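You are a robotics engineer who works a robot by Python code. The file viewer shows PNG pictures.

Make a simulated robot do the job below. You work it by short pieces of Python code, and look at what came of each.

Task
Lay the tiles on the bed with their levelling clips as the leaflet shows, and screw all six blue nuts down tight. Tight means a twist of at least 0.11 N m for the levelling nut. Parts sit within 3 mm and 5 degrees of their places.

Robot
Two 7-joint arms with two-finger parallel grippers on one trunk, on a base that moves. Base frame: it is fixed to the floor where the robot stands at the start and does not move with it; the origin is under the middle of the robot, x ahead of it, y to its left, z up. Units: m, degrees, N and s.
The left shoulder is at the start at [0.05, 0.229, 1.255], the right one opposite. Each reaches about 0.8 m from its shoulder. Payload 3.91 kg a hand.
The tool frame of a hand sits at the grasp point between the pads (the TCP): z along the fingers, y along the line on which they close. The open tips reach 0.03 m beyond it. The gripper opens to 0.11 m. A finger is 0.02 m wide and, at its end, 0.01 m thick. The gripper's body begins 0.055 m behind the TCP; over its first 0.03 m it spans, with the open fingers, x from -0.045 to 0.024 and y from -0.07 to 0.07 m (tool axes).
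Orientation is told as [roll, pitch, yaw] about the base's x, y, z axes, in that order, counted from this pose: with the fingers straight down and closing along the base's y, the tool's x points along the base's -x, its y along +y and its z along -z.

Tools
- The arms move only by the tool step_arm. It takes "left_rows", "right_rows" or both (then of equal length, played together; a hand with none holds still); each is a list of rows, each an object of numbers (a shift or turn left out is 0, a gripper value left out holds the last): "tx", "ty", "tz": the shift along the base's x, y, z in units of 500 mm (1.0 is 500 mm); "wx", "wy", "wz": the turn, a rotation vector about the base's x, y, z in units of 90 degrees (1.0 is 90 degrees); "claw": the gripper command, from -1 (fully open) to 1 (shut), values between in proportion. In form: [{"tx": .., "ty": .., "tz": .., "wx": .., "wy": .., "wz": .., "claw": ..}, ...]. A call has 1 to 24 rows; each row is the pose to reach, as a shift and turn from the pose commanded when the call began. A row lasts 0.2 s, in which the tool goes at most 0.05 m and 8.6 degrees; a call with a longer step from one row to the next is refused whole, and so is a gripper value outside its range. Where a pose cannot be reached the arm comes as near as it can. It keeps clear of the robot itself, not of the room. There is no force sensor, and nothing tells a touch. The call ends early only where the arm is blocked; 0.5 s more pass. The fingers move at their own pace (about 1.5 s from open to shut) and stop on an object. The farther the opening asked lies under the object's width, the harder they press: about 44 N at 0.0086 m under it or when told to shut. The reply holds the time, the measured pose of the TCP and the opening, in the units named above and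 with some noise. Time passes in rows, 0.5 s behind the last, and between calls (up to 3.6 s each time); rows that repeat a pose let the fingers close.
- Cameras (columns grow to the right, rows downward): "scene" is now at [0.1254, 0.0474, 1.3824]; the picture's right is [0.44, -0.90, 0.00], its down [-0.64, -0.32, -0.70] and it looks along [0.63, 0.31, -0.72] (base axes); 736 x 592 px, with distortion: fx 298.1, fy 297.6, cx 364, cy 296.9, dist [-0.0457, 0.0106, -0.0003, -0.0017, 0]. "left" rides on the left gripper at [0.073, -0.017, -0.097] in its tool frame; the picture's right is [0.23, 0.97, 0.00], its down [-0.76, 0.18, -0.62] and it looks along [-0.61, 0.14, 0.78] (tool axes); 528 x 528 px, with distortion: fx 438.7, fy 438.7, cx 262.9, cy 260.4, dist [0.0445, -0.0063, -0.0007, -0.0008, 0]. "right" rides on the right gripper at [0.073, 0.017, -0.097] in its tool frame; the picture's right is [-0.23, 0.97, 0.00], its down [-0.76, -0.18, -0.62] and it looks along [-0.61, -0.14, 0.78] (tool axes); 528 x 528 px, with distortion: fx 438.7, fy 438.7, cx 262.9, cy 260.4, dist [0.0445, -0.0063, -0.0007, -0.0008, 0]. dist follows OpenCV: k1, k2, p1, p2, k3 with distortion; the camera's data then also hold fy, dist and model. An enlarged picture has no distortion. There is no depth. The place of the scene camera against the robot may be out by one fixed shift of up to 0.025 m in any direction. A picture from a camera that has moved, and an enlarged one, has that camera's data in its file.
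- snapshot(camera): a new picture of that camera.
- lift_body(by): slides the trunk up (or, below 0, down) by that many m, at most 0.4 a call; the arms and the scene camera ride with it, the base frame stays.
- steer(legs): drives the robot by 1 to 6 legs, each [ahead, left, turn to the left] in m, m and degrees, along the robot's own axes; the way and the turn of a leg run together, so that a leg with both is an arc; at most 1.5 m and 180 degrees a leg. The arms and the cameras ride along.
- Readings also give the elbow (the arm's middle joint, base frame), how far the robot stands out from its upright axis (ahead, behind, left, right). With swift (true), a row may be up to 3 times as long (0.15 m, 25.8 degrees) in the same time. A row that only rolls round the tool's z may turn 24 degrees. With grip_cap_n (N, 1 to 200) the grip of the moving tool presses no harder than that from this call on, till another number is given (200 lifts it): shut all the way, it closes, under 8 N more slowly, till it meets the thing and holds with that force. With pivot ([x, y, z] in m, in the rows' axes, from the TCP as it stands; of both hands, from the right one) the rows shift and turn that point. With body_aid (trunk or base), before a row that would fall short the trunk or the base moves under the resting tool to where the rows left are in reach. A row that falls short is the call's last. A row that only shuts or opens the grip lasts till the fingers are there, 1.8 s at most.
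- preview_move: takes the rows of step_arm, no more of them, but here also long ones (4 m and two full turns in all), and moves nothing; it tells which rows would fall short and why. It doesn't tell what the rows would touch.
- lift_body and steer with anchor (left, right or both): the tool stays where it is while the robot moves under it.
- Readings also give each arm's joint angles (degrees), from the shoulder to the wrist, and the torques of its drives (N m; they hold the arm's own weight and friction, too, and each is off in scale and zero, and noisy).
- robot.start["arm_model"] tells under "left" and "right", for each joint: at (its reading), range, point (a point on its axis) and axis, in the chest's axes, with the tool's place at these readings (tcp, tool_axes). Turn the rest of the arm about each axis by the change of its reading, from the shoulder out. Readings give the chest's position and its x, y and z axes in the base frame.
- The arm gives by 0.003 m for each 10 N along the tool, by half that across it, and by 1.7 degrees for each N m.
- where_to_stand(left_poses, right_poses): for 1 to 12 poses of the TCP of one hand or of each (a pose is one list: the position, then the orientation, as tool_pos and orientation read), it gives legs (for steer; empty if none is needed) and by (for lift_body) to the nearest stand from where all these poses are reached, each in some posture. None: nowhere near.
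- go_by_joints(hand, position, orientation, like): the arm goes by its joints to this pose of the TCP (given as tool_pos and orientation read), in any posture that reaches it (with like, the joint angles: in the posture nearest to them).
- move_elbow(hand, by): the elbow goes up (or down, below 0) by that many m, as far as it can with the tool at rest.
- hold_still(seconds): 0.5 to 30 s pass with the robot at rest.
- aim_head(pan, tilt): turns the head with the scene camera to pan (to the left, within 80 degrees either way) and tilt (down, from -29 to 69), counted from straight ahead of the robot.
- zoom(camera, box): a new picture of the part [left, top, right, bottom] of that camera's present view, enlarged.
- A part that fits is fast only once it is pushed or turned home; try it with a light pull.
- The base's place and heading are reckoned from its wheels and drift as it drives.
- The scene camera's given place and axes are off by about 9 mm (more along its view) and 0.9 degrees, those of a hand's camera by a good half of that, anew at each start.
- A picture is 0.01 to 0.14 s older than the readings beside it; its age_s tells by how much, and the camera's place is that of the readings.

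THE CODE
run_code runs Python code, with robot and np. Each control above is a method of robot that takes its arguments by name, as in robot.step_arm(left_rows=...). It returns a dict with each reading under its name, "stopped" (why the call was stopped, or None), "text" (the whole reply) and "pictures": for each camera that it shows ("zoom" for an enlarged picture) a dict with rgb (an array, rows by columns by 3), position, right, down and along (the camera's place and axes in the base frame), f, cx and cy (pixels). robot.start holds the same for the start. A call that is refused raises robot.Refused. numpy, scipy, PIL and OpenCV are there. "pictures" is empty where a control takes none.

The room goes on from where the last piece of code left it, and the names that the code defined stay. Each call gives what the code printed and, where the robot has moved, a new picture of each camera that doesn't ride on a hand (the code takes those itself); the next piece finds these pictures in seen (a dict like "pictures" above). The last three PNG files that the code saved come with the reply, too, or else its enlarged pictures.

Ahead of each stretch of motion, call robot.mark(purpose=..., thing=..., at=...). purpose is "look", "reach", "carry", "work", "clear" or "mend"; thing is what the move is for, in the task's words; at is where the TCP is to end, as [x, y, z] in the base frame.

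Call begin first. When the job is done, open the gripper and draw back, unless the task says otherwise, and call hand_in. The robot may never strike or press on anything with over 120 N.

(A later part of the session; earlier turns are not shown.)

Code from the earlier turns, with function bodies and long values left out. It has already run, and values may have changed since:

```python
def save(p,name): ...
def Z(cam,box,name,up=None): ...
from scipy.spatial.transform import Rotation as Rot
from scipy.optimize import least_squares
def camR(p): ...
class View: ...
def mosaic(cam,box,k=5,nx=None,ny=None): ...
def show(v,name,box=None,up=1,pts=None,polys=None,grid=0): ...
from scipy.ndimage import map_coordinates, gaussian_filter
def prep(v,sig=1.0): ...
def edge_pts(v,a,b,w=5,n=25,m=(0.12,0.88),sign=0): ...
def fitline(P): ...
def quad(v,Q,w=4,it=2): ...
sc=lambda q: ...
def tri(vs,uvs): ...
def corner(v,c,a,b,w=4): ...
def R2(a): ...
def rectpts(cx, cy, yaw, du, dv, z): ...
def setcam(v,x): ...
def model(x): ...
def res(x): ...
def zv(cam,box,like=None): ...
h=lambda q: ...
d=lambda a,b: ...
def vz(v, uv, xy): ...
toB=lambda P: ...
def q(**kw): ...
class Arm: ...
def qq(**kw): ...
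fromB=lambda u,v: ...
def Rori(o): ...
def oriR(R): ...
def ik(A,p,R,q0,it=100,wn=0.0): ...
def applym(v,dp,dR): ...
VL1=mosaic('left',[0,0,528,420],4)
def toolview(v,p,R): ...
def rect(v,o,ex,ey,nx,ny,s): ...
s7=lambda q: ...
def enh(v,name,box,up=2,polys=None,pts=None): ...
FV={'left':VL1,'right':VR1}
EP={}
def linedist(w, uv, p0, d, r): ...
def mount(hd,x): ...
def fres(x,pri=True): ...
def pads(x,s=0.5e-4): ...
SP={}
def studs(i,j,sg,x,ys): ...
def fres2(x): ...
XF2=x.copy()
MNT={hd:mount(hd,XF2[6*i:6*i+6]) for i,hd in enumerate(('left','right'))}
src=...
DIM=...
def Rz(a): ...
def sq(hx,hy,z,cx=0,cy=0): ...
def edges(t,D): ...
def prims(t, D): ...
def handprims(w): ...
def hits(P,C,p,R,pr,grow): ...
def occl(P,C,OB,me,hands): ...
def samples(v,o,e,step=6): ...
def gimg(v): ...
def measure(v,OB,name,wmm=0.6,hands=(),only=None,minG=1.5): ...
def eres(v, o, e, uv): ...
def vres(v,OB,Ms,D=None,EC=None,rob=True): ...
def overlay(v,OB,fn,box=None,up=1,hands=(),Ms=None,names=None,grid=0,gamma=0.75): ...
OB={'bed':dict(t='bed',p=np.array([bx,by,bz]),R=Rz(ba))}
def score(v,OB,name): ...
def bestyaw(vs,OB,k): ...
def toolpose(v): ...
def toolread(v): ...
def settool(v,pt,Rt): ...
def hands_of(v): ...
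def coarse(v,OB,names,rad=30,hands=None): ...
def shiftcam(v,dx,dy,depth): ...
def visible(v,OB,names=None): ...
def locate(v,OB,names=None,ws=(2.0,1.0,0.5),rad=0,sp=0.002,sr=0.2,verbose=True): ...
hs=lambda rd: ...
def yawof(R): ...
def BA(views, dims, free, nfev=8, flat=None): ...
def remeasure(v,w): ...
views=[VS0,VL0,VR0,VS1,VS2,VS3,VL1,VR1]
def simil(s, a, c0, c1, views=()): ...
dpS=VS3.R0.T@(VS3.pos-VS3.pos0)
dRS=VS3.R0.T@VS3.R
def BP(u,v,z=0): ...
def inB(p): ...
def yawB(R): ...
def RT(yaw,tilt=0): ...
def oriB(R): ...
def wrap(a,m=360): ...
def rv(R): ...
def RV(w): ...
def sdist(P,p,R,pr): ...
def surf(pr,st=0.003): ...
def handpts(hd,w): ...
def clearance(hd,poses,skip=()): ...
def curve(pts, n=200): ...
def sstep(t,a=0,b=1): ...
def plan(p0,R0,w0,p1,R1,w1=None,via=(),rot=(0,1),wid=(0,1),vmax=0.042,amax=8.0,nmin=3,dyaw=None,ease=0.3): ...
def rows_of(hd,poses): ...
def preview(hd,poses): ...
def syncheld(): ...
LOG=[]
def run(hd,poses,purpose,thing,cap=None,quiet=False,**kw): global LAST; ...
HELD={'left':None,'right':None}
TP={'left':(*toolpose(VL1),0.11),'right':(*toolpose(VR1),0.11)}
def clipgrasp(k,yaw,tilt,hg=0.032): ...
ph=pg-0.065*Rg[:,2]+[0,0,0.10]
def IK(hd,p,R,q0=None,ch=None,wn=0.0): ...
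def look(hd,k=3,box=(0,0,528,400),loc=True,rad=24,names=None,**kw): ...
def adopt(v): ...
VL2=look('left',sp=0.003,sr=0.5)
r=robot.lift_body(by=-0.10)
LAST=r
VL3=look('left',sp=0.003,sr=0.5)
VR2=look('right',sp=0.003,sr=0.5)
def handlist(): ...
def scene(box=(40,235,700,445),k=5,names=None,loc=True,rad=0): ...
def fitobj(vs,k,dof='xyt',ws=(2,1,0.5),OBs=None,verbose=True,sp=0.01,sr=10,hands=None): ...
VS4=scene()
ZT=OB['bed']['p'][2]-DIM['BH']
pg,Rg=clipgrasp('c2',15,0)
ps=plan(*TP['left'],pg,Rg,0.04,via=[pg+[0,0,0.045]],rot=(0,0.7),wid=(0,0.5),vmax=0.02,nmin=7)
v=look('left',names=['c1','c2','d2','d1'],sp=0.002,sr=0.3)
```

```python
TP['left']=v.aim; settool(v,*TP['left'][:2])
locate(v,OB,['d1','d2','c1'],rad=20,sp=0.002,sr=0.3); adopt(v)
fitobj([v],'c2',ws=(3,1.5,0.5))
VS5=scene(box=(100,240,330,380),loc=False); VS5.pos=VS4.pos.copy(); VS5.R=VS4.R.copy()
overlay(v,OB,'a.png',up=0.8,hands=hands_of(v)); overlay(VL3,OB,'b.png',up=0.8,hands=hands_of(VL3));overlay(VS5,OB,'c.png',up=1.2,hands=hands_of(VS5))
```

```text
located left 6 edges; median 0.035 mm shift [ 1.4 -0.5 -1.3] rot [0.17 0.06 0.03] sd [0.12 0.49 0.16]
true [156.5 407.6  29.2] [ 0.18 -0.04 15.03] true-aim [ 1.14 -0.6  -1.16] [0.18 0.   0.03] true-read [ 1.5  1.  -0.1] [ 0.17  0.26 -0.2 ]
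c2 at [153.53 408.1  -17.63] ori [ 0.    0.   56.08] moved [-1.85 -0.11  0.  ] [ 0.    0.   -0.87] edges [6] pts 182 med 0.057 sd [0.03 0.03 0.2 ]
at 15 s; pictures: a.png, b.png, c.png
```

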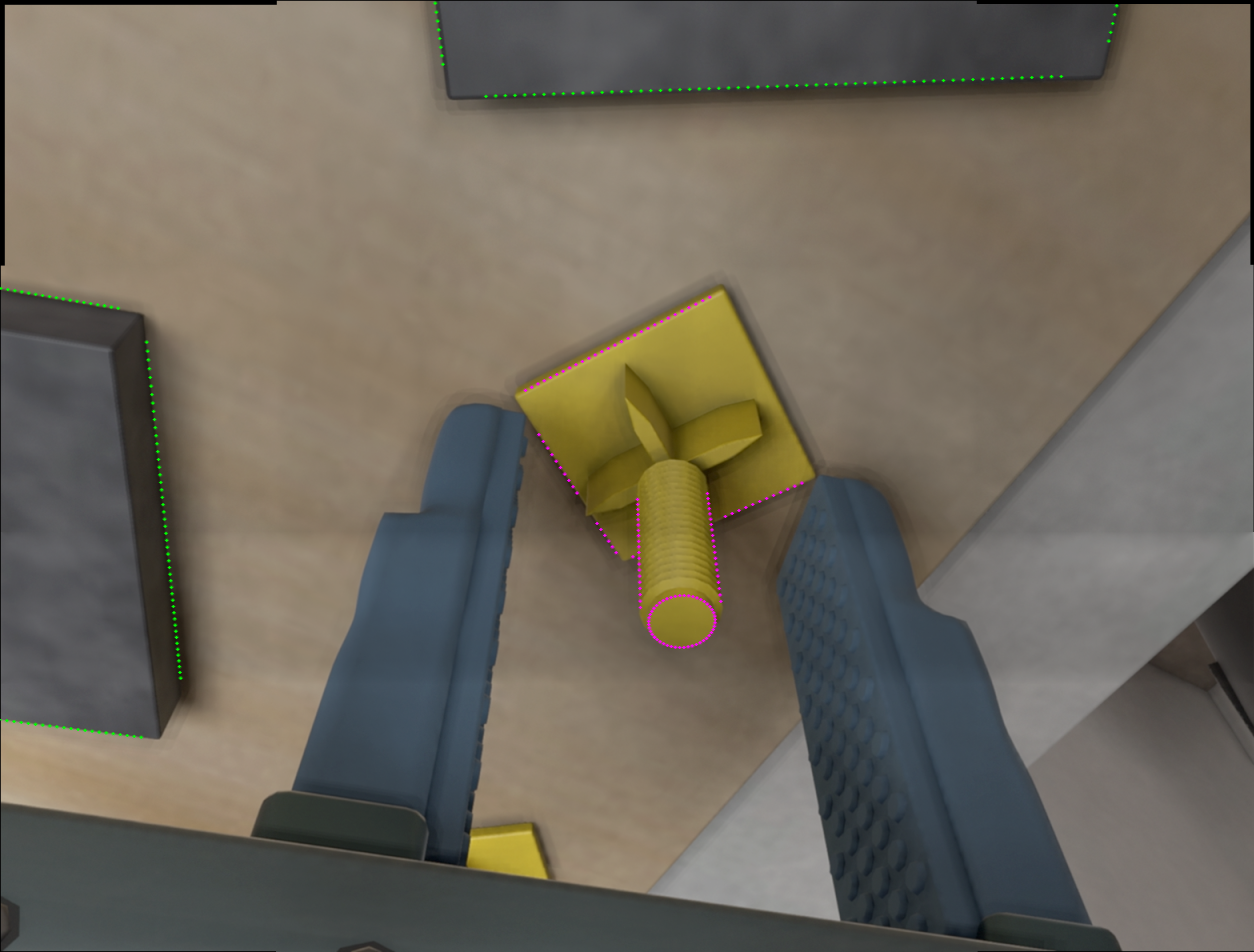

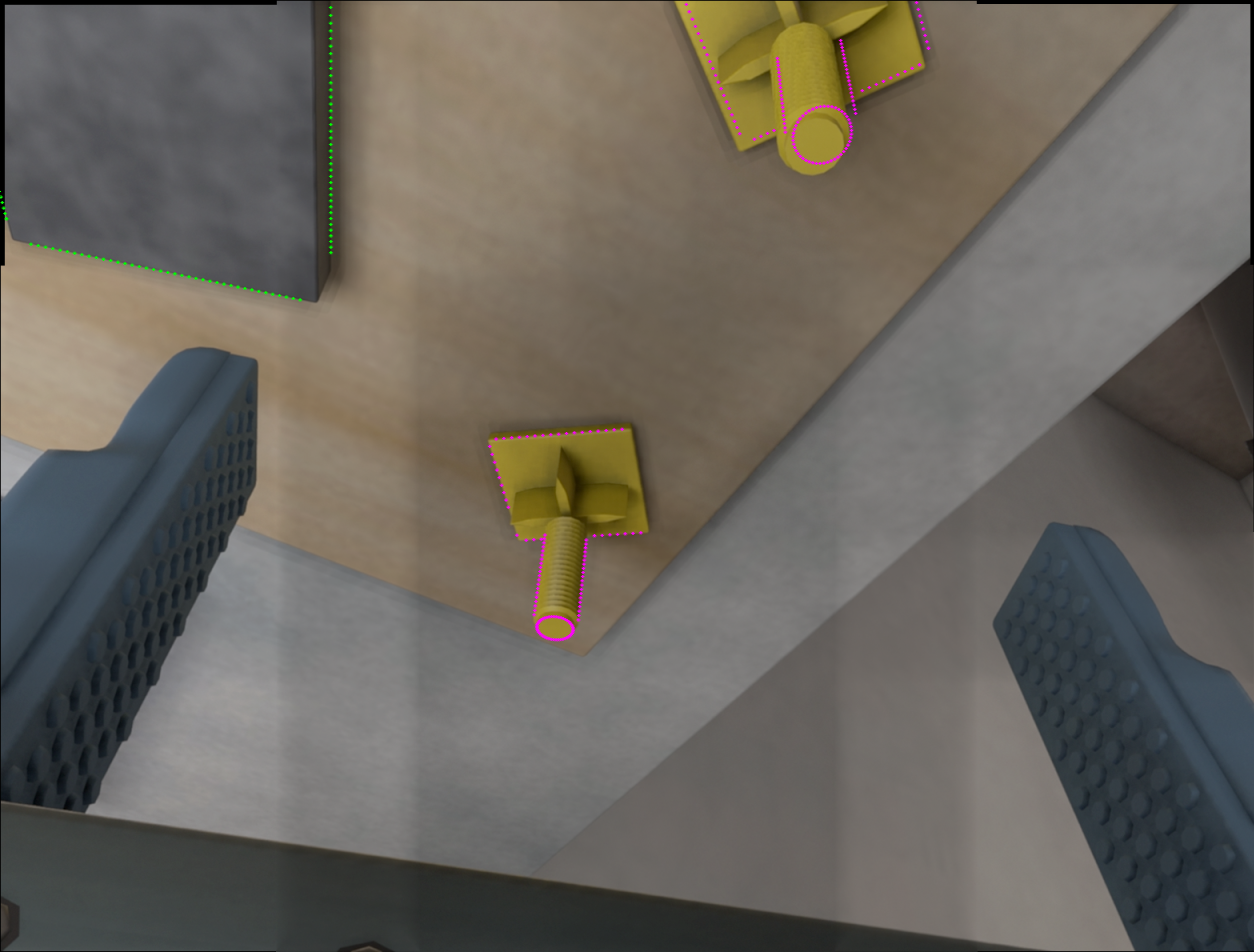

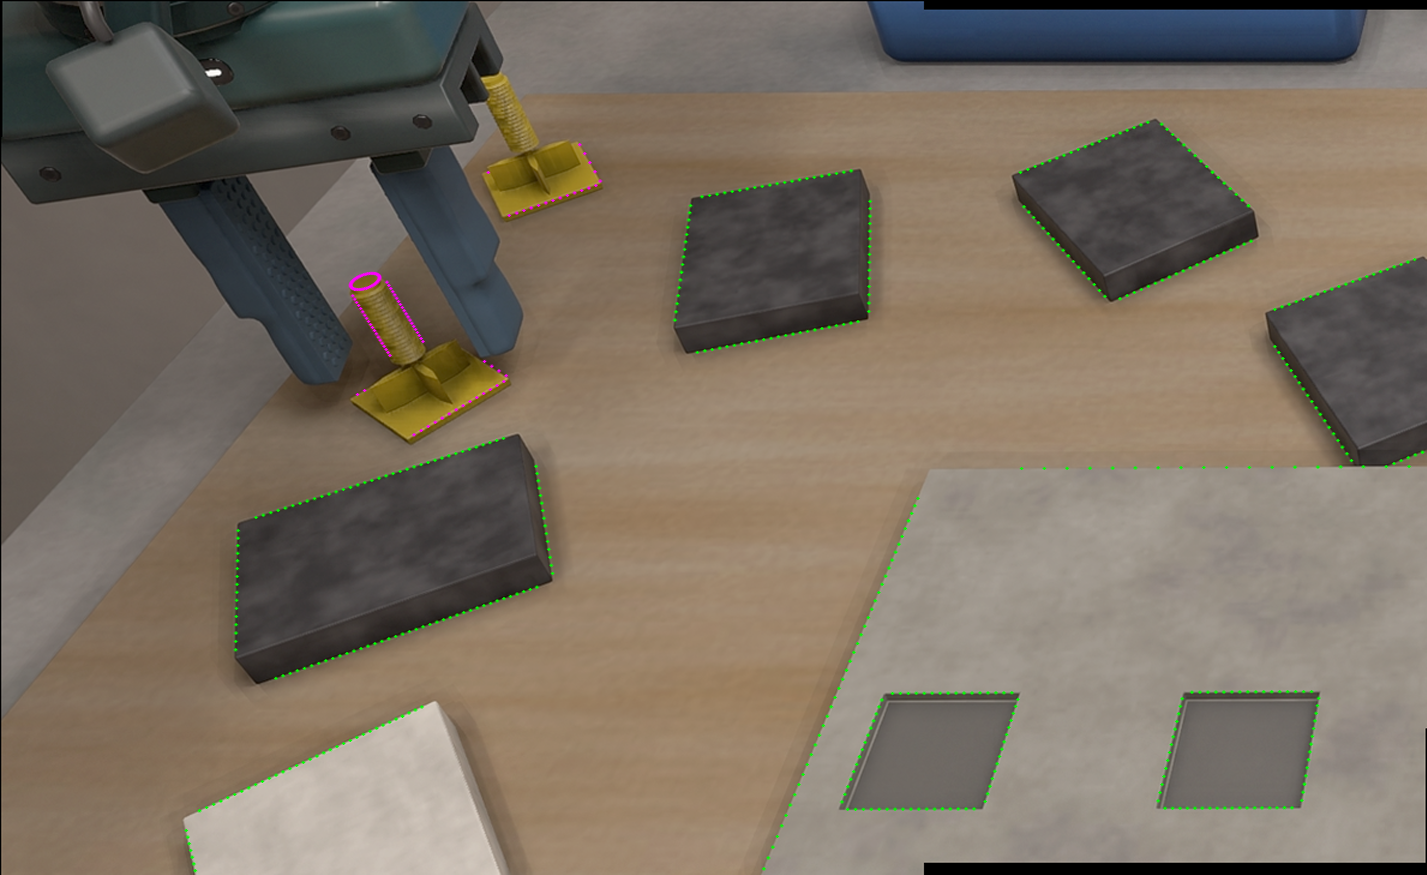

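```python
VL4=v; VL4.OB=dict(OB); VS4.OB=dict(OB); VL3.OB={k:o for k,o in OB.items() if k!='c2'}; VL2.OB['c2']=VL1.OB['c2']
FE=[(hd,FV[hd],0.11,sg,kind,P) for hd in EP for sg,kind,P in EP[hd]]
def finger_edges(v,wd,kinds,w=6):
    hd=v.cam; tv=toolview(v,*MNT[hd]); W,rr,y0=XF2[12:15]; y=y0-0.055+wd/2; out=[]
    gv=View((255*(v.rgb/255.)**0.5).astype(np.uint8),v.f,v.cx,v.cy,v.pos0,v.R0)
    for sg,kind in kinds:
        a,b={'tip':([W/2-0.002,sg*y,0.03],[-W/2+0.002,sg*y,0.03]),'far':([-W/2,sg*y,0.027],[-W/2,sg*y,-0.015]),'tipy':([W/2,sg*(y+0.0008),0.03],[W/2,sg*(y+0.0028),0.03])}[kind]
        P,w_=edge_pts(gv,tv.proj(a),tv.proj(b),w,n=60 if kind!='tipy' else 8,m=(0.02,0.98)); l,rms=fitline(P); keep=np.abs(P@l[:2]+l[2])<1.0
        print(sg,kind,keep.sum(),round(rms,2),'off',np.round(np.c_[tv.proj([a,b]),[1,1]]@l,2)); out.append((hd,v,wd,sg,kind,P[keep]))
    return out
FE+=finger_edges(VL4,0.04,[(1,'tip'),(1,'far'),(1,'tipy'),(-1,'tipy')])
def fres3(x):
    r=[]; W,rr,y0=x[12:15]; ys=x[15]; I={'left':0,'right':1}
    for hd,v_,wd,sg,kind,P in FE:
        w=toolview(v_,*mount(hd,x[6*I[hd]:6*I[hd]+6])); y=y0-0.055+wd/2
        if kind=='tip': e=linedist(w,P,np.array([0,sg*(y+rr),0.03-rr]),[1,0,0],rr)
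        if kind=='far': e=linedist(w,P,np.array([-W/2+rr,sg*(y+rr),0]),[0,0,1],rr)
        if kind=='tipy': e=linedist(w,P,np.array([W/2-rr,0,0.03-rr]),[0,1,0],rr)
        r.append(e/0.5e-4/np.sqrt(len(P)/ (4 if kind!='tipy' else 2)))
    for hd,i in I.items():
        w=toolview(FV[hd],*mount(hd,x[6*i:6*i+6]))
        for sg in(-1,1):
            L=SP[hd,sg]; r.append(((w.proj(studs(L[:,0],L[:,1],sg,x[16:20],ys))-L[:,2:])/1.2).ravel())
        r.append(x[6*i:6*i+3]/0.004); r.append(x[6*i+3:6*i+6]/np.radians(0.4))
    r.append([(W-0.02)/0.001,(rr-0.0007)/0.0005,(ys-0.055)/0.0006])
    return np.concatenate(r)
s_=least_squares(fres3,XF2[:20],x_scale=0.001); x=s_.x; print(s_.cost,len(s_.fun))
sd=np.sqrt(np.diag(np.linalg.inv(s_.jac.T@s_.jac)))
for i in (0,1): print(x[6*i:6*i+3]*1000,np.degrees(x[6*i+3:6*i+6]),'sd',sd[6*i:6*i+3]*1000,np.degrees(sd[6*i+3:6*i+6]))
print(x[12:]*1000, sd[12:]*1000); XF3=x.copy()
```

```text
1 tip 60 0.12 off [1.27 1.42]
1 far 58 0.11 off [0.74 0.7 ]
1 tipy 8 0.1 off [0.5  0.59]
-1 tipy 7 0.05 off [1.01 0.82]
28.402403335862154 782
[ 3.1069 -5.9896  0.6042] [-0.0152  0.0206  0.1265] sd [0.1062 0.0974 0.1332] [0.0305 0.0505 0.0277]
[-4.7229 -5.6044  5.9008] [-0.3341  0.4321  0.585 ] sd [0.1056 0.129  0.1237] [0.0409 0.0572 0.0328]
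[19.3135  0.0438 55.3834 54.7198  4.1547  4.1701 25.5312 -0.0966] [0.0436 0.0088 0.0387 0.0394 0.0113 0.0054 0.0437 0.0175]
at 15 s; pictures: none, as the robot has not moved
```

```python
XF2=np.r_[XF3,0.03]; MNT={hd:mount(hd,XF3[6*i:6*i+6]) for i,hd in enumerate(('left','right'))}
TP['left']=(*toolpose(VL4),0.04); TP['right']=(*toolpose(VR2),0.11)
def grab(hd,k): p,R,_=TP[hd]; HELD[hd]=(k,R.T@(OB[k]['p']-p),R.T@OB[k]['R'])
def closeon(hd,pg,Rg,thing,cap,wobj,pre=2):
    p0,R0,w0=TP[hd]; ps=[]
    if np.linalg.norm(pg-p0)>0.0004: ps=plan(p0,R0,w0,pg,Rg,max(wobj+0.012,(w0+wobj)/2) if w0>wobj+0.012 else w0,nmin=pre)
    else: pg,Rg=p0,R0
    ps+=[(pg,Rg,0.0)]
    return run(hd,ps,'reach',thing,cap=cap)
pg,Rg=clipgrasp('c2',15,0)
closeon('left',pg,Rg,'first levelling clip',20,0.01)
v=look('left',names=['d2','d1'],sp=0.001,sr=0.15); adopt(v); fitobj([v],'c2',dof='all',sp=0.002,sr=2); grab('left','c2'); print(HELD['left'][1]*1000)
overlay(v,OB,'a.png',up=0.8,hands=hands_of(v))
```

```text
t 17.0 left 3 rows; at [151.6 408.4  30.7] read-aim [-1.9  0.3  0.4] [-0.02 -0.32  0.22] w 0.0087 q [83.5, 46.7, -83.3, 58.8, 85.0, -89.2, 26.8] tq [13.8, 0.95, 5.29, 0.71, -0.01, -0.09, 0.01] chest z 1.1564 
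located left 6 edges; median 0.027 mm shift [-0.7 -0.2 -0.8] rot [ 0.07 -0.12  0.06] sd [0.12 0.31 0.12]
true [152.9 408.2  29.7] [-0.01 -0.14 15.06] true-aim [-0.59  0.12 -0.64] [ 0.02 -0.14  0.06] true-read [ 0.1  1.1 -0.4] [-0.1   0.12 -0.22]
c2 at [153.53 408.42 -18.26] ori [-0.07  0.44 56.03] moved [ 0.01  0.32 -0.63] [-0.4   0.18 -0.05] edges [3] pts 75 med 0.004 sd [0.28 0.16 0.71 0.43 0.11 0.27]
[-0.5162  0.0487 47.9865]
at 17 s; pictures: scene, a.png
```

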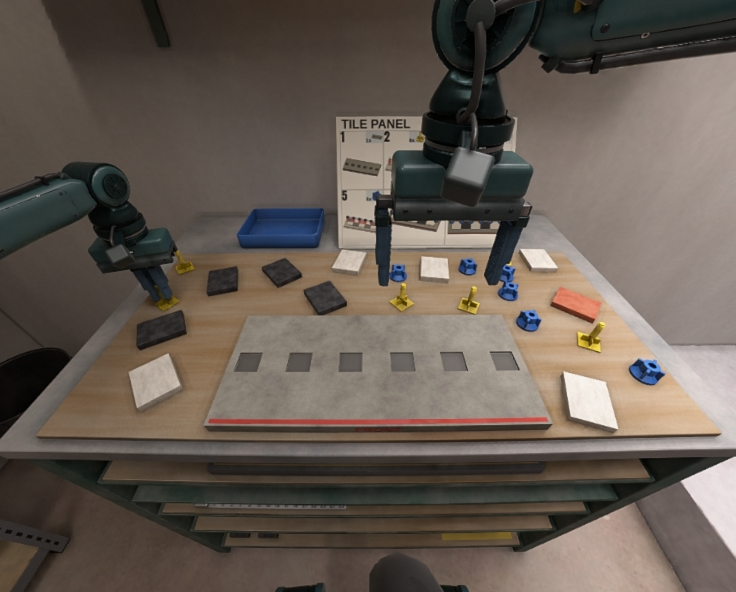

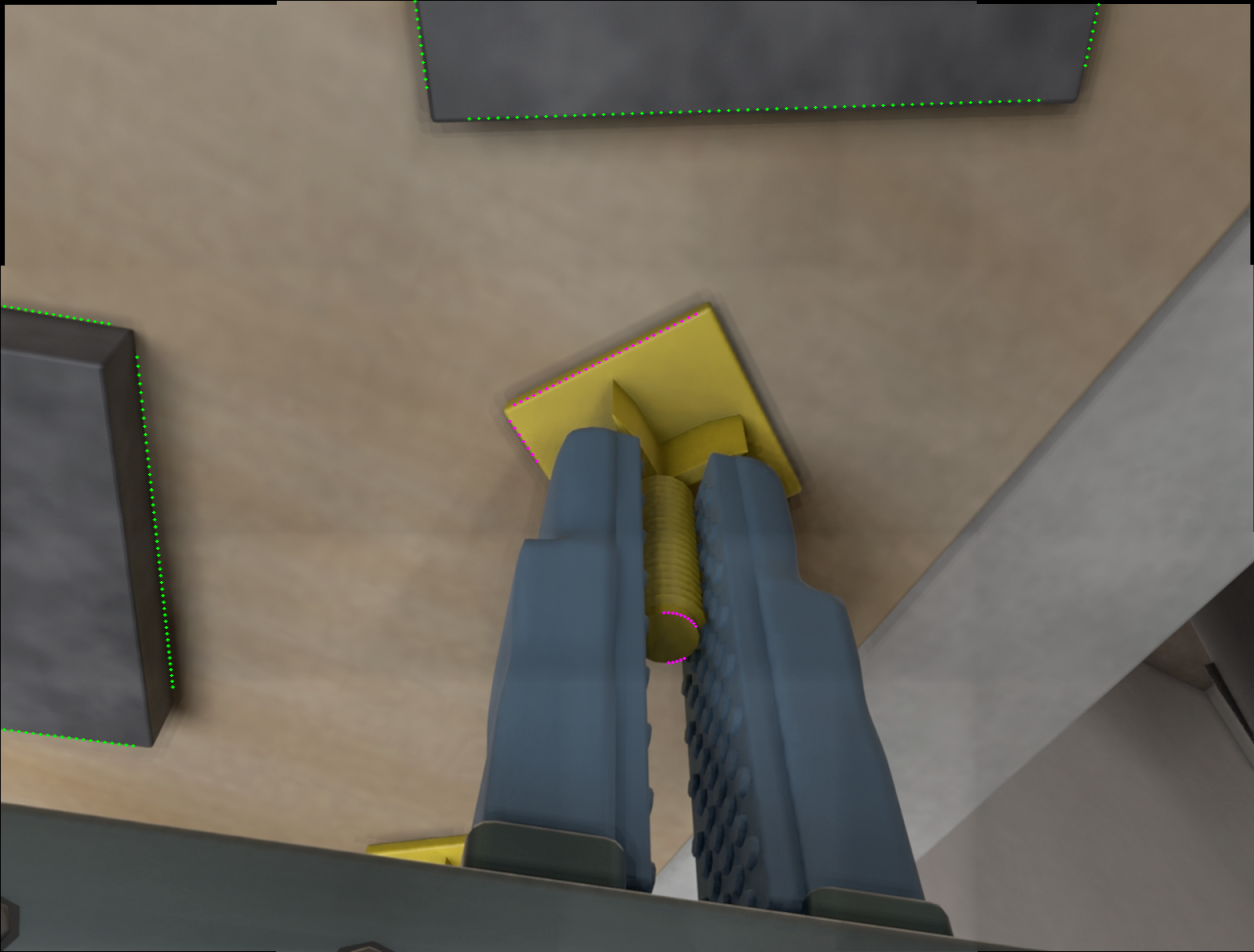

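```python
src=src.replace("E['t%d'%i]=('l',Q[i],Q[(i+1)%4],'clear',NRM[i])\n        E['s0']","E['t%d'%i]=('l',Q[i],Q[(i+1)%4],'clear',NRM[i]); E['b%d'%i]=('l',Q[i]*[1,1,0],Q[(i+1)%4]*[1,1,0],'graze',NRM[i])\n        E['s0']")
src=src.replace("or (e[3]=='clear' and 0.0<c<0.2)","or (e[3]=='clear' and 0.0<c<0.2) or (e[3]=='graze' and not 0.0<c<0.2)")
DIMk=dict(DIM); exec(src); DIM.update(DIMk)
OB['c2']=dict(t='clip',p=np.r_[OB['c2']['p'][:2],ZT],R=Rz(yawof(OB['c2']['R']))); fitobj([v],'c2'); grab('left','c2'); print(HELD['left'][1]*1000)
def place_pose(hd,p_obj,R_obj):
    k,hp,hR=HELD[hd]; R=R_obj@hR.T; return p_obj-R@hp,R
def pocket(i,z=0): return BP(0,(3.5-i)*DIM['pit'],z)
def run2(pl,pr,purpose,thing,lead='left',cap=None):
    global LAST
    n=max(len(pl),len(pr)); P={'left':pl+[pl[-1]]*(n-len(pl)),'right':pr+[pr[-1]]*(n-len(pr))}
    robot.mark(purpose=purpose,thing=thing,at=[round(float(x),4) for x in P[lead][-1][0]])
    nch=int(np.ceil(n/24)); sz=int(np.ceil(n/nch))
    for i in range(0,n,sz):
        kw={'grip_cap_n':cap} if cap else {}
        r=robot.step_arm(left_rows=rows_of('left',P['left'][i:i+sz]),right_rows=rows_of('right',P['right'][i:i+sz]),**kw); LAST=r
        for hd in P:
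            TP[hd]=P[hd][i:i+sz][-1]; pr_=np.array(r[hd+'_tool_pos']); LOG.append((hd,purpose,TP[hd],{k:v for k,v in r.items() if k!='pictures'}))
            print('t',r['time_s'],hd,'at',np.round(inB(pr_)*1000,1),'read-aim',np.round(OB['bed']['R'].T@(pr_-TP[hd][0])*1000,1),'w',r[hd+'_width'],'q',r[hd+'_joint angles'],'chest z',r['chest position'][2])
        syncheld(); print(r['stopped'] or '',*r['text'].split('head pan, tilt')[-1].split('\n',1)[1:])
        if r['stopped']: raise RuntimeError('stopped')
    return r
UP=np.array([0,0,1.])
p1,R1=place_pose('left',pocket(2,0.006),OB['bed']['R']); p0=TP['left'][0]
pl=plan(*TP['left'],p1,R1,via=[p0+0.075*UP,p0+0.075*UP,p1+0.06*UP],rot=(0.2,0.9))
print(len(pl),oriB(R1),clearance('left',pl[1:])); print(preview('left',pl))
pg,Rg=clipgrasp('c5',-13,0); ph=pg+0.055*UP
pr=plan(*TP['right'],ph,Rg,0.04,via=[ph+0.08*UP],vmax=0.03)
print(len(pr),clearance('right',pr)); print(preview('right',pr))
```

```text
c2 at [153.28 408.38 -17.63] ori [ 0.    0.   56.05] moved [-0.25 -0.04  0.  ] [0.   0.   0.02] edges [4] pts 113 med 0.024 sd [0.04 0.03 0.2 ]
[-0.2672  0.0722 47.3589]
12 [ -0.0121  -0.1397 -40.9936] c2-bed 6.3@10 hand-bed 23.6@10 c2-board 23.6@10 c2-d1 39.9@0 hand-board 41.0@10
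every row is in reach
14 hand-c5 31.9@13 hand-n6 61.5@13 hand-n5 70.4@13 hand-board 73.0@13 hand-r 73.4@13
every row is in reach
at 17 s; pictures: scene
```

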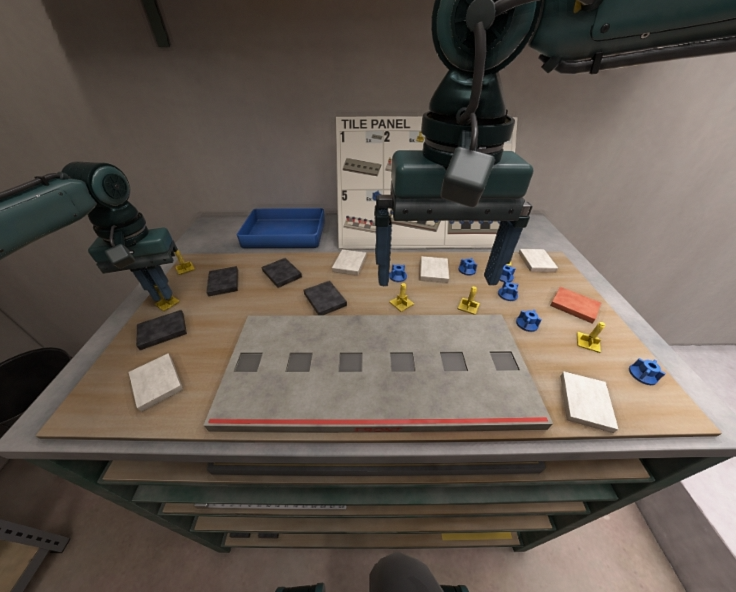

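```python
def dense(hd,ps,m=3):
    L=[TP[hd]]+list(ps); out=[]
    for a,b in zip(L[:-1],L[1:]):
        for t in np.arange(1,m+1)/m: out.append((a[0]*(1-t)+b[0]*t,RV(t*rv(b[1]@a[1].T))@a[1],a[2]*(1-t)+b[2]*t))
    return out
def check(hd,ps,skip=(),wheld=None,pv=True):
    d=dense(hd,ps)
    if wheld is not None: d=[(p,R,max(w,wheld)) for p,R,w in d]
    print(hd,len(ps),'rows; clear:',clearance(hd,d,skip),'|',preview(hd,ps) if pv else '')
check('left',pl,wheld=0.01,pv=False)
run2(pl,pr,'carry','first levelling clip to its pocket')
v=look('left',names=['bed'],sp=0.002,sr=0.3); adopt(v); hp0=HELD['left']
fitobj([v],'c2',dof='xyt',ws=(1,0.5)); 
vs=scene(box=(220,300,400,430),names=['bed','d4']); 
overlay(v,OB,'a.png',up=0.8,hands=hands_of(v)); overlay(vs,OB,'b.png',up=1.2,hands=hands_of(vs))
print('target',inB(pocket(2))*1000)
```

```text
left 12 rows; clear: c2-board 5.2@0 c2-bed 6.3@35 hand-board 22.5@0 hand-bed 23.6@35 c2-d1 27.2@1 | 
t 20.3 left at [ -2.  117.5  52.6] read-aim [-1.6 -0.1 -0.7] w 0.0087 q [85.9, 35.1, -86.2, 109.0, 86.9, -92.5, 32.7] chest z 1.1574
t 20.3 right at [  49.4 -364.4   84.4] read-aim [ 1.3 -0.1 -0.9] w 0.0399 q [116.9, 62.6, -121.2, 94.9, -78.3, 82.3, -138.5] chest z 1.1574

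located left 11 edges; median 0.031 mm shift [-1.7 -1.3 -0.8] rot [ 0.27 -0.14  0.29] sd [0.15 0.16 0.19]
true [ -1.8 117.6  52.8] [  0.29  -0.17 -40.7 ] true-aim [-1.44  0.05 -0.6 ] [ 0.21 -0.22  0.29] true-read [-0.4  1.7 -0.1] [ 0.09  0.04 -0.02]
c2 at [ -1.23 117.66   5.41] ori [ 0.21 -0.22  0.69] moved [0.03 0.07 0.  ] [ 0.   -0.    0.39] edges [4] pts 112 med 0.022 sd [0.03 0.04 0.19]
located scene 16 edges; median 0.018 mm shift [-0.2 -0.2 -1. ] rot [ 0.04 -0.05  0.03] sd [0.39 0.6  0.49]
target [ -0.     117.3648   0.    ]
at 20 s; pictures: scene, a.png, b.png
```

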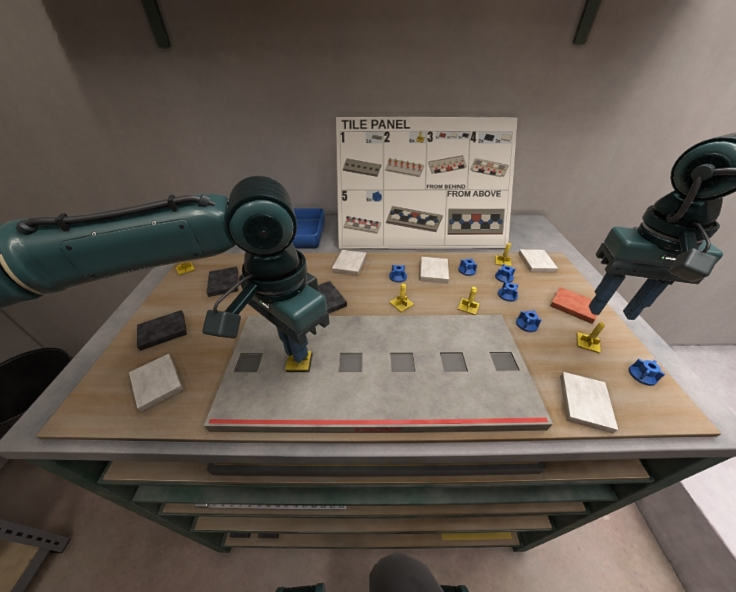

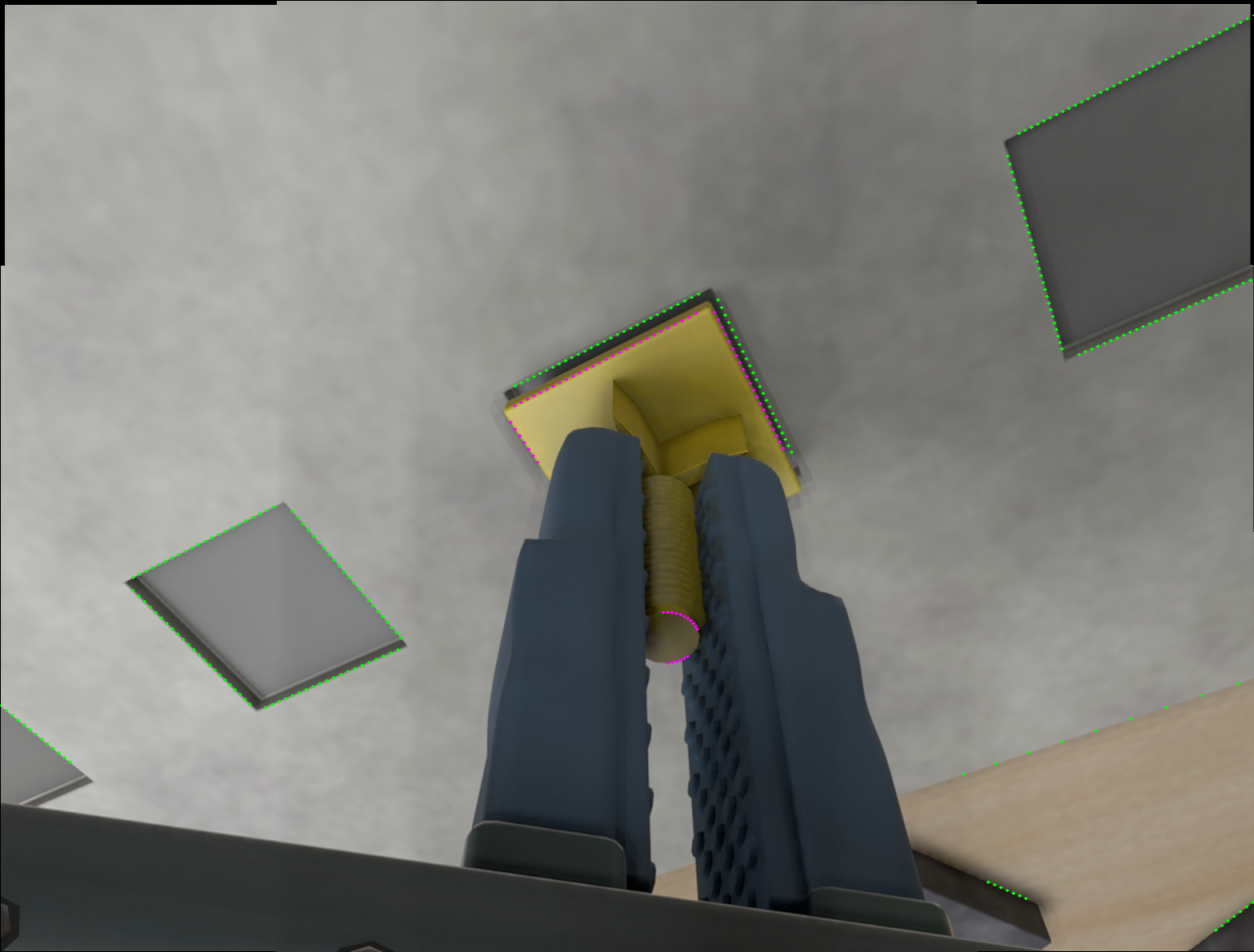

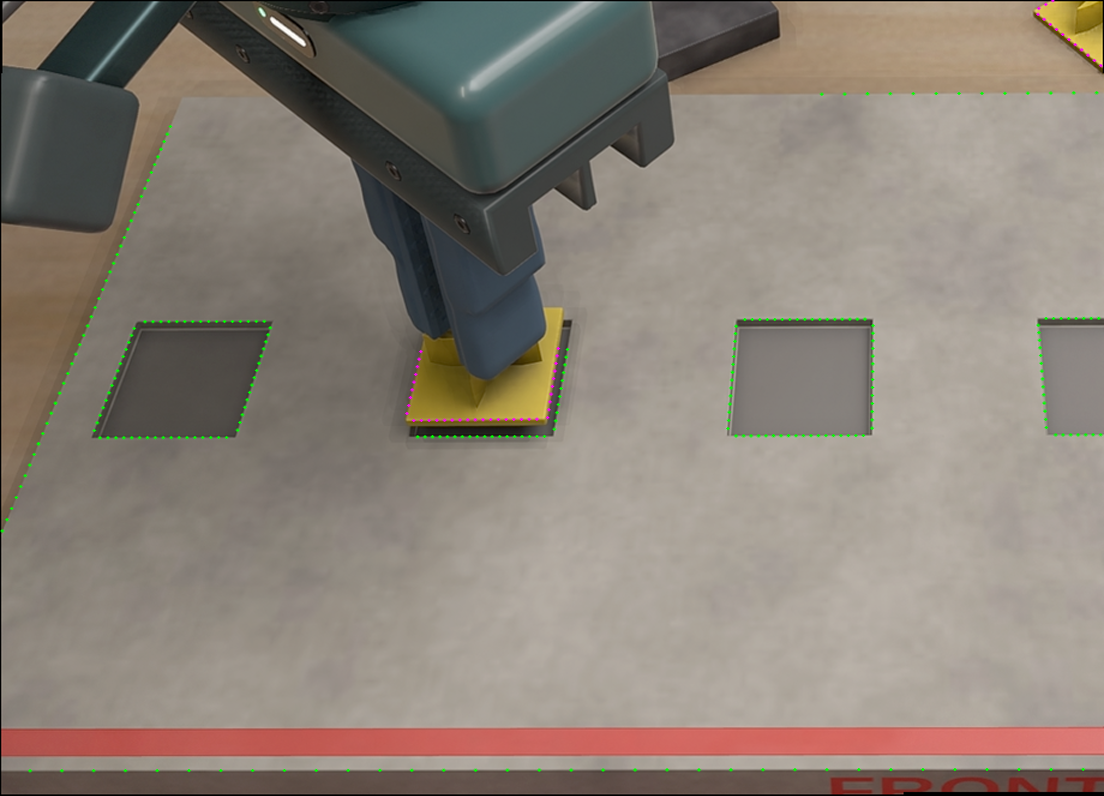

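```python
VL5=v
c=inB(pocket(3)); hk=DIM['pk']/2
polys=[v.proj(np.array([BP(c[0]+a*hk,c[1]+b*hk,-d) for a,b in((1,1),(1,-1),(-1,-1),(-1,1))])) for d in (0.003,)]
uv=v.proj(pocket(3)); show(v,'a.png',box=[uv[0]-200,uv[1]-160,uv[0]+200,uv[1]+160],up=3,pts=polys[0])
# brightness down the far walls, as a function of depth
ds=np.arange(-1,5.1,0.25)
for nm,vv,P in(('back',v,lambda d,t:BP(hk,c[1]+t,-d)),('right',v,lambda d,t:BP(t,c[1]-hk,-d)),('scene back',vs,lambda d,t:BP(hk,c[1]+t,-d))):
    print(nm,[int(np.mean([map_coordinates(vv.rgb[...,1].astype(float),vv.proj(P(d*1e-3,t))[::-1,None],order=1)[0] for t in np.linspace(-0.008,0.008,9)])) for d in ds])
print(ds)
```

```text
back [150, 148, 142, 128, 106, 81, 65, 59, 57, 56, 55, 54, 52, 51, 54, 65, 80, 93, 101, 103, 98, 91, 89, 91, 92]
right [169, 168, 159, 138, 104, 70, 53, 49, 47, 45, 43, 41, 39, 38, 36, 40, 49, 62, 73, 71, 65, 68, 74, 80, 86]
scene back [144, 145, 136, 121, 91, 65, 52, 42, 45, 47, 47, 45, 42, 41, 50, 63, 89, 109, 108, 105, 92, 83, 84, 85, 86]
[-1.   -0.75 -0.5  -0.25  0.    0.25  0.5   0.75  1.    1.25  1.5   1.75  2.    2.25  2.5   2.75  3.    3.25  3.5   3.75  4.    4.25  4.5   4.75  5.  ]
at 20 s; pictures: a.png
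```

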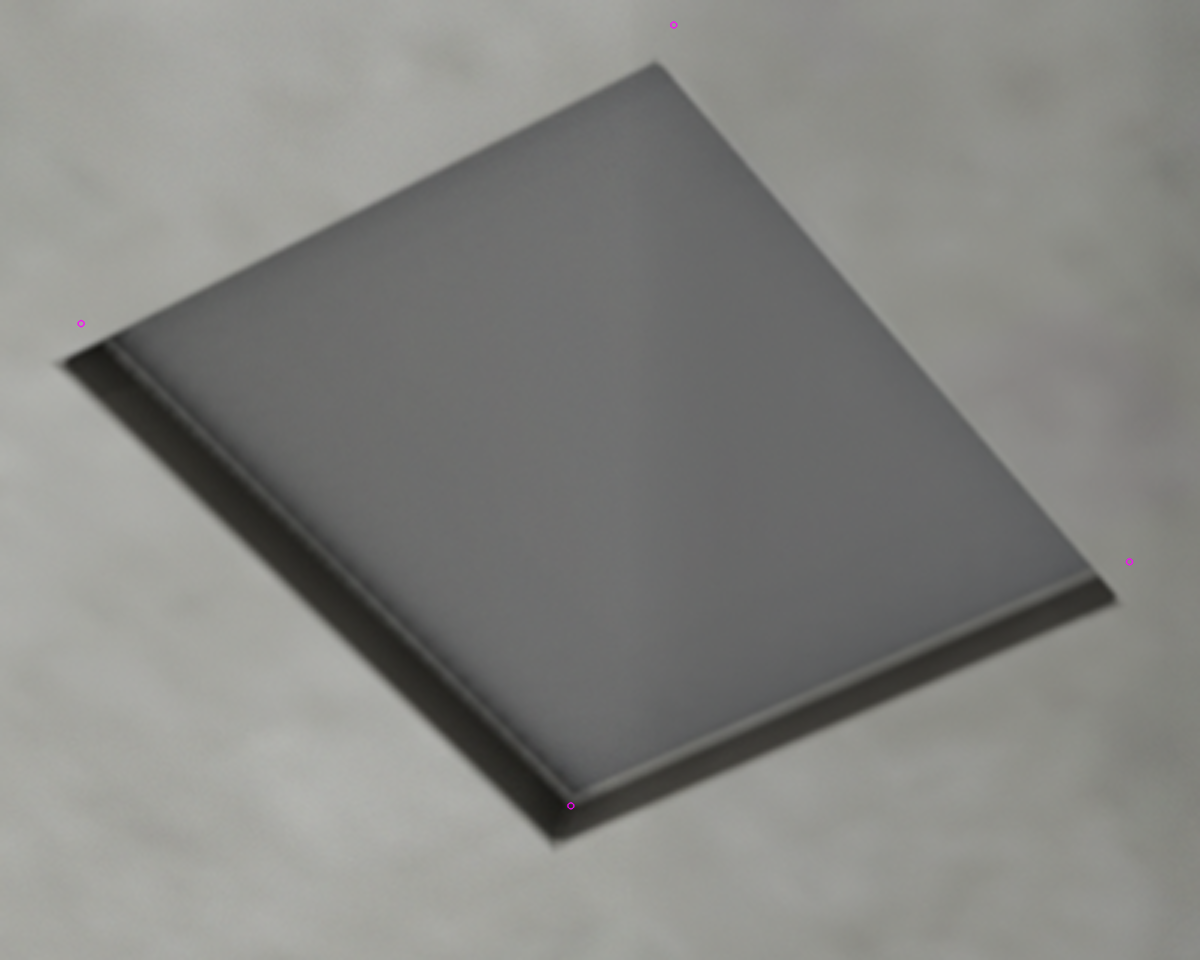

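```python
PD=0.00295
grab('left','c2')
def lower_clip(hd,i,press=0.001,thing='levelling clip'):
    k=HELD[hd][0]; yw=yawB(OB[k]['R']); Ro=OB['bed']['R']@Rz(np.radians(90*round(yw/90)))
    p1,R1=place_pose(hd,pocket(i,-PD-press),Ro); p0=TP[hd][0]; top=np.r_[p1[:2],p0[2]]
    ps=plan(*TP[hd],p1,R1,via=[top,top-0.001*UP,top-0.002*UP],rot=(0,0.4),nmin=5)
    return run(hd,ps,'carry',thing+' into its pocket')
lower_clip('left',2)
v=look('left',names=['bed'],sp=0.002,sr=0.3); aim=TP['left']; adopt(v)
fitobj([v],'c2',dof='xyt',ws=(1,0.5)); 
vs=scene(box=(220,300,400,430),names=['bed']); fitobj([v,vs],'c2',dof='xyzt',ws=(0.5,)); 
overlay(v,OB,'a.png',box=[500,250,1150,850],up=1.6,hands=hands_of(v)); overlay(vs,OB,'b.png',box=[200,150,650,450],up=2.4,hands=hands_of(vs))
```

```text
t 21.5 left 5 rows; at [  0.6 118.   45.3] read-aim [1.  0.5 1.9] [-0.05  0.23 -0.19] w 0.0087 q [84.9, 35.0, -86.5, 108.2, 86.4, -91.8, 31.1] tq [11.86, -0.36, 6.2, 0.43, -0.06, -0.05, -0.01] chest z 1.1574 
located left 11 edges; median 0.022 mm shift [0.8 0.9 1.5] rot [-0.17  0.18 -0.23] sd [0.14 0.17 0.17]
true [  0.2 117.6  44.7] [ -0.23  -0.04 -41.62] true-aim [0.52 0.08 1.29] [-0.1   0.22 -0.23] true-read [ 0.1  1.  -0.6] [ 0.04  0.02 -0.06]
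c2 at [  0.3  117.33  -2.66] ori [-0.1   0.22 -0.3 ] moved [-0.03 -0.04  0.  ] [-0.    0.   -0.07] edges [3] pts 76 med 0.008 sd [0.03 0.04 0.2 ]
located scene 17 edges; median 0.022 mm shift [-0.1 -0.3 -1.2] rot [ 0.06 -0.06  0.04] sd [0.38 0.56 0.47]
c2 at [  0.29 117.35  -2.61] ori [-0.1   0.22 -0.29] moved [-0.02  0.02  0.05] [ 0.   -0.    0.01] edges [3, 2] pts 104 med 0.014 sd [0.07 0.04 0.1  0.19]
at 22 s; pictures: scene, a.png, b.png
```

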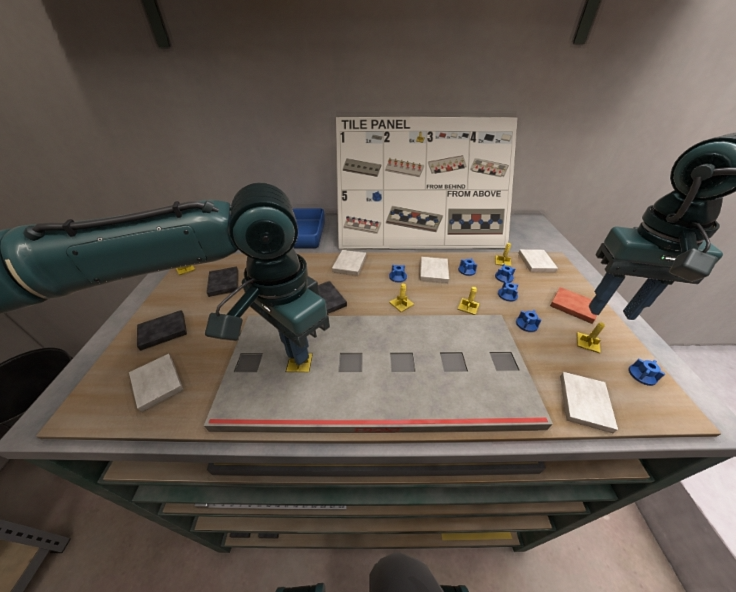

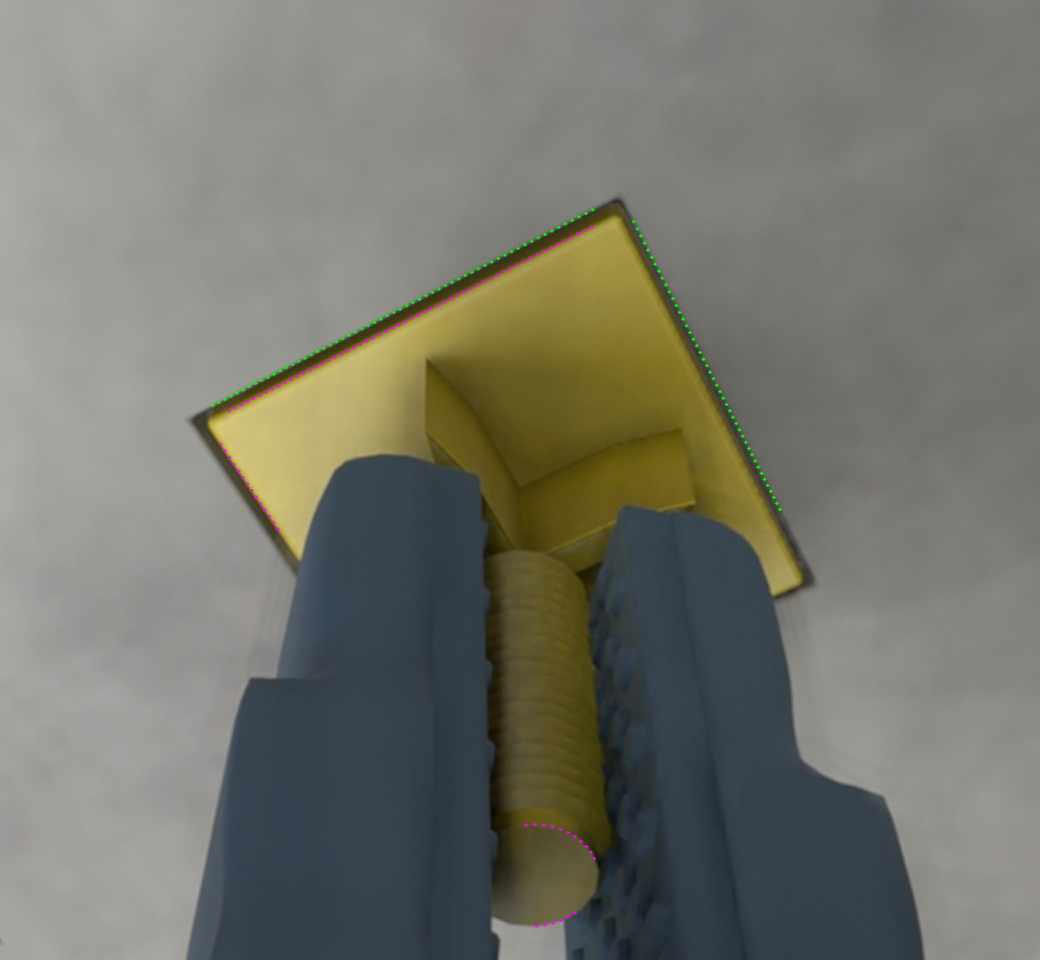

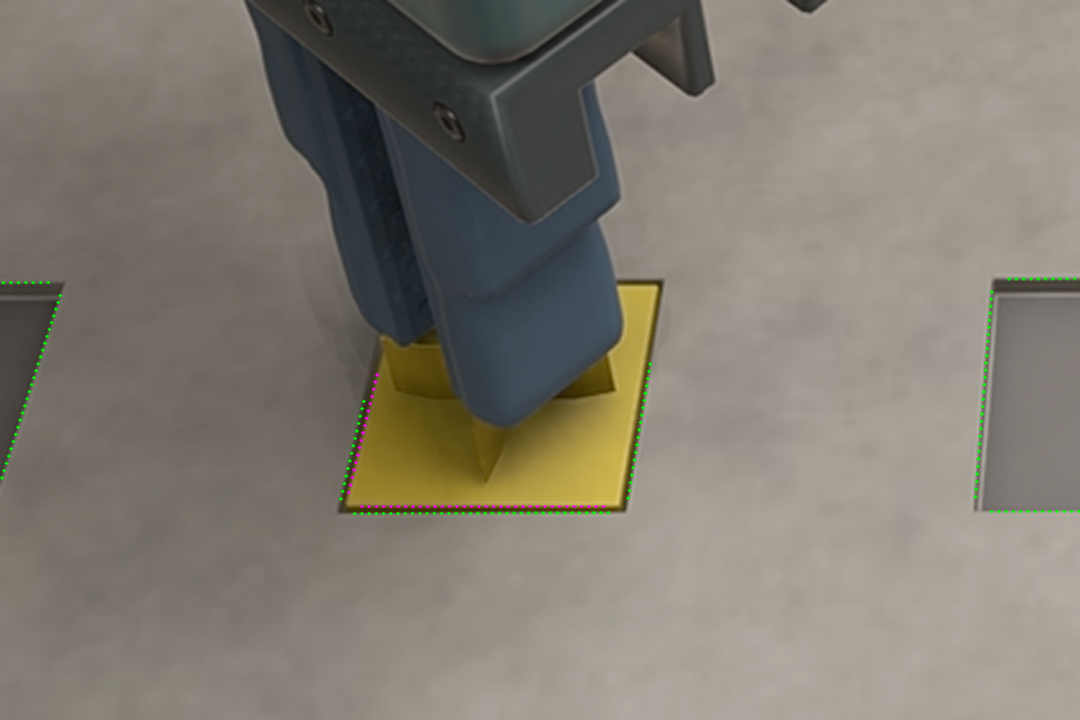

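```python
pc=TP['left'][0].copy(); TP['left']=(pc-0.0013*UP,TP['left'][1],0.0)   # commanded pose lies 1.3 mm under the true one
Rc=TP['left'][1]
ps=[(pc+z*1e-3*UP,Rc,0.0) for z in (-3,-4.5,-4.5,-1.5,1.5)]
run('left',ps,'work','first levelling clip: press home and try with a light pull')
v=look('left',names=['bed'],sp=0.002,sr=0.3); adopt(v)
vs=scene(box=(220,300,400,430),names=['bed']); fitobj([v,vs],'c2',dof='xyzt',ws=(1.5,0.5,)); 
overlay(v,OB,'a.png',box=[500,250,1150,850],up=1.2,hands=hands_of(v)); overlay(vs,OB,'b.png',box=[200,150,650,450],up=2,hands=hands_of(vs))
```

```text
t 22.8 left 5 rows; at [  0.9 118.4  47.7] read-aim [0.7 0.8 1.5] [0.05 0.01 0.05] w 0.0087 q [85.0, 35.0, -86.3, 108.2, 86.6, -92.0, 31.1] tq [12.46, -0.36, 6.61, 0.16, 0.13, -0.13, -0.06] chest z 1.1573 
located left 11 edges; median 0.020 mm shift [ 0.2 -0.3  0.5] rot [0.07 0.07 0.04] sd [0.14 0.15 0.18]
true [  0.2 117.4  46.6] [ -0.2    0.05 -41.58] true-aim [ 0.06 -0.15  0.36] [0.09 0.05 0.04] true-read [-0.4 -0.  -0.3] [0.06 0.04 0.  ]
located scene 16 edges; median 0.019 mm shift [-0.1 -0.1 -1. ] rot [ 0.03 -0.05  0.02] sd [0.39 0.59 0.49]
c2 at [  0.3  117.27  -0.78] ori [-0.01  0.27 -0.36] moved [-0.06 -0.03  0.02] [-0.    0.   -0.16] edges [3, 2] pts 104 med 0.028 sd [0.07 0.04 0.11 0.19]
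at 23 s; pictures: scene, a.png, b.png
```

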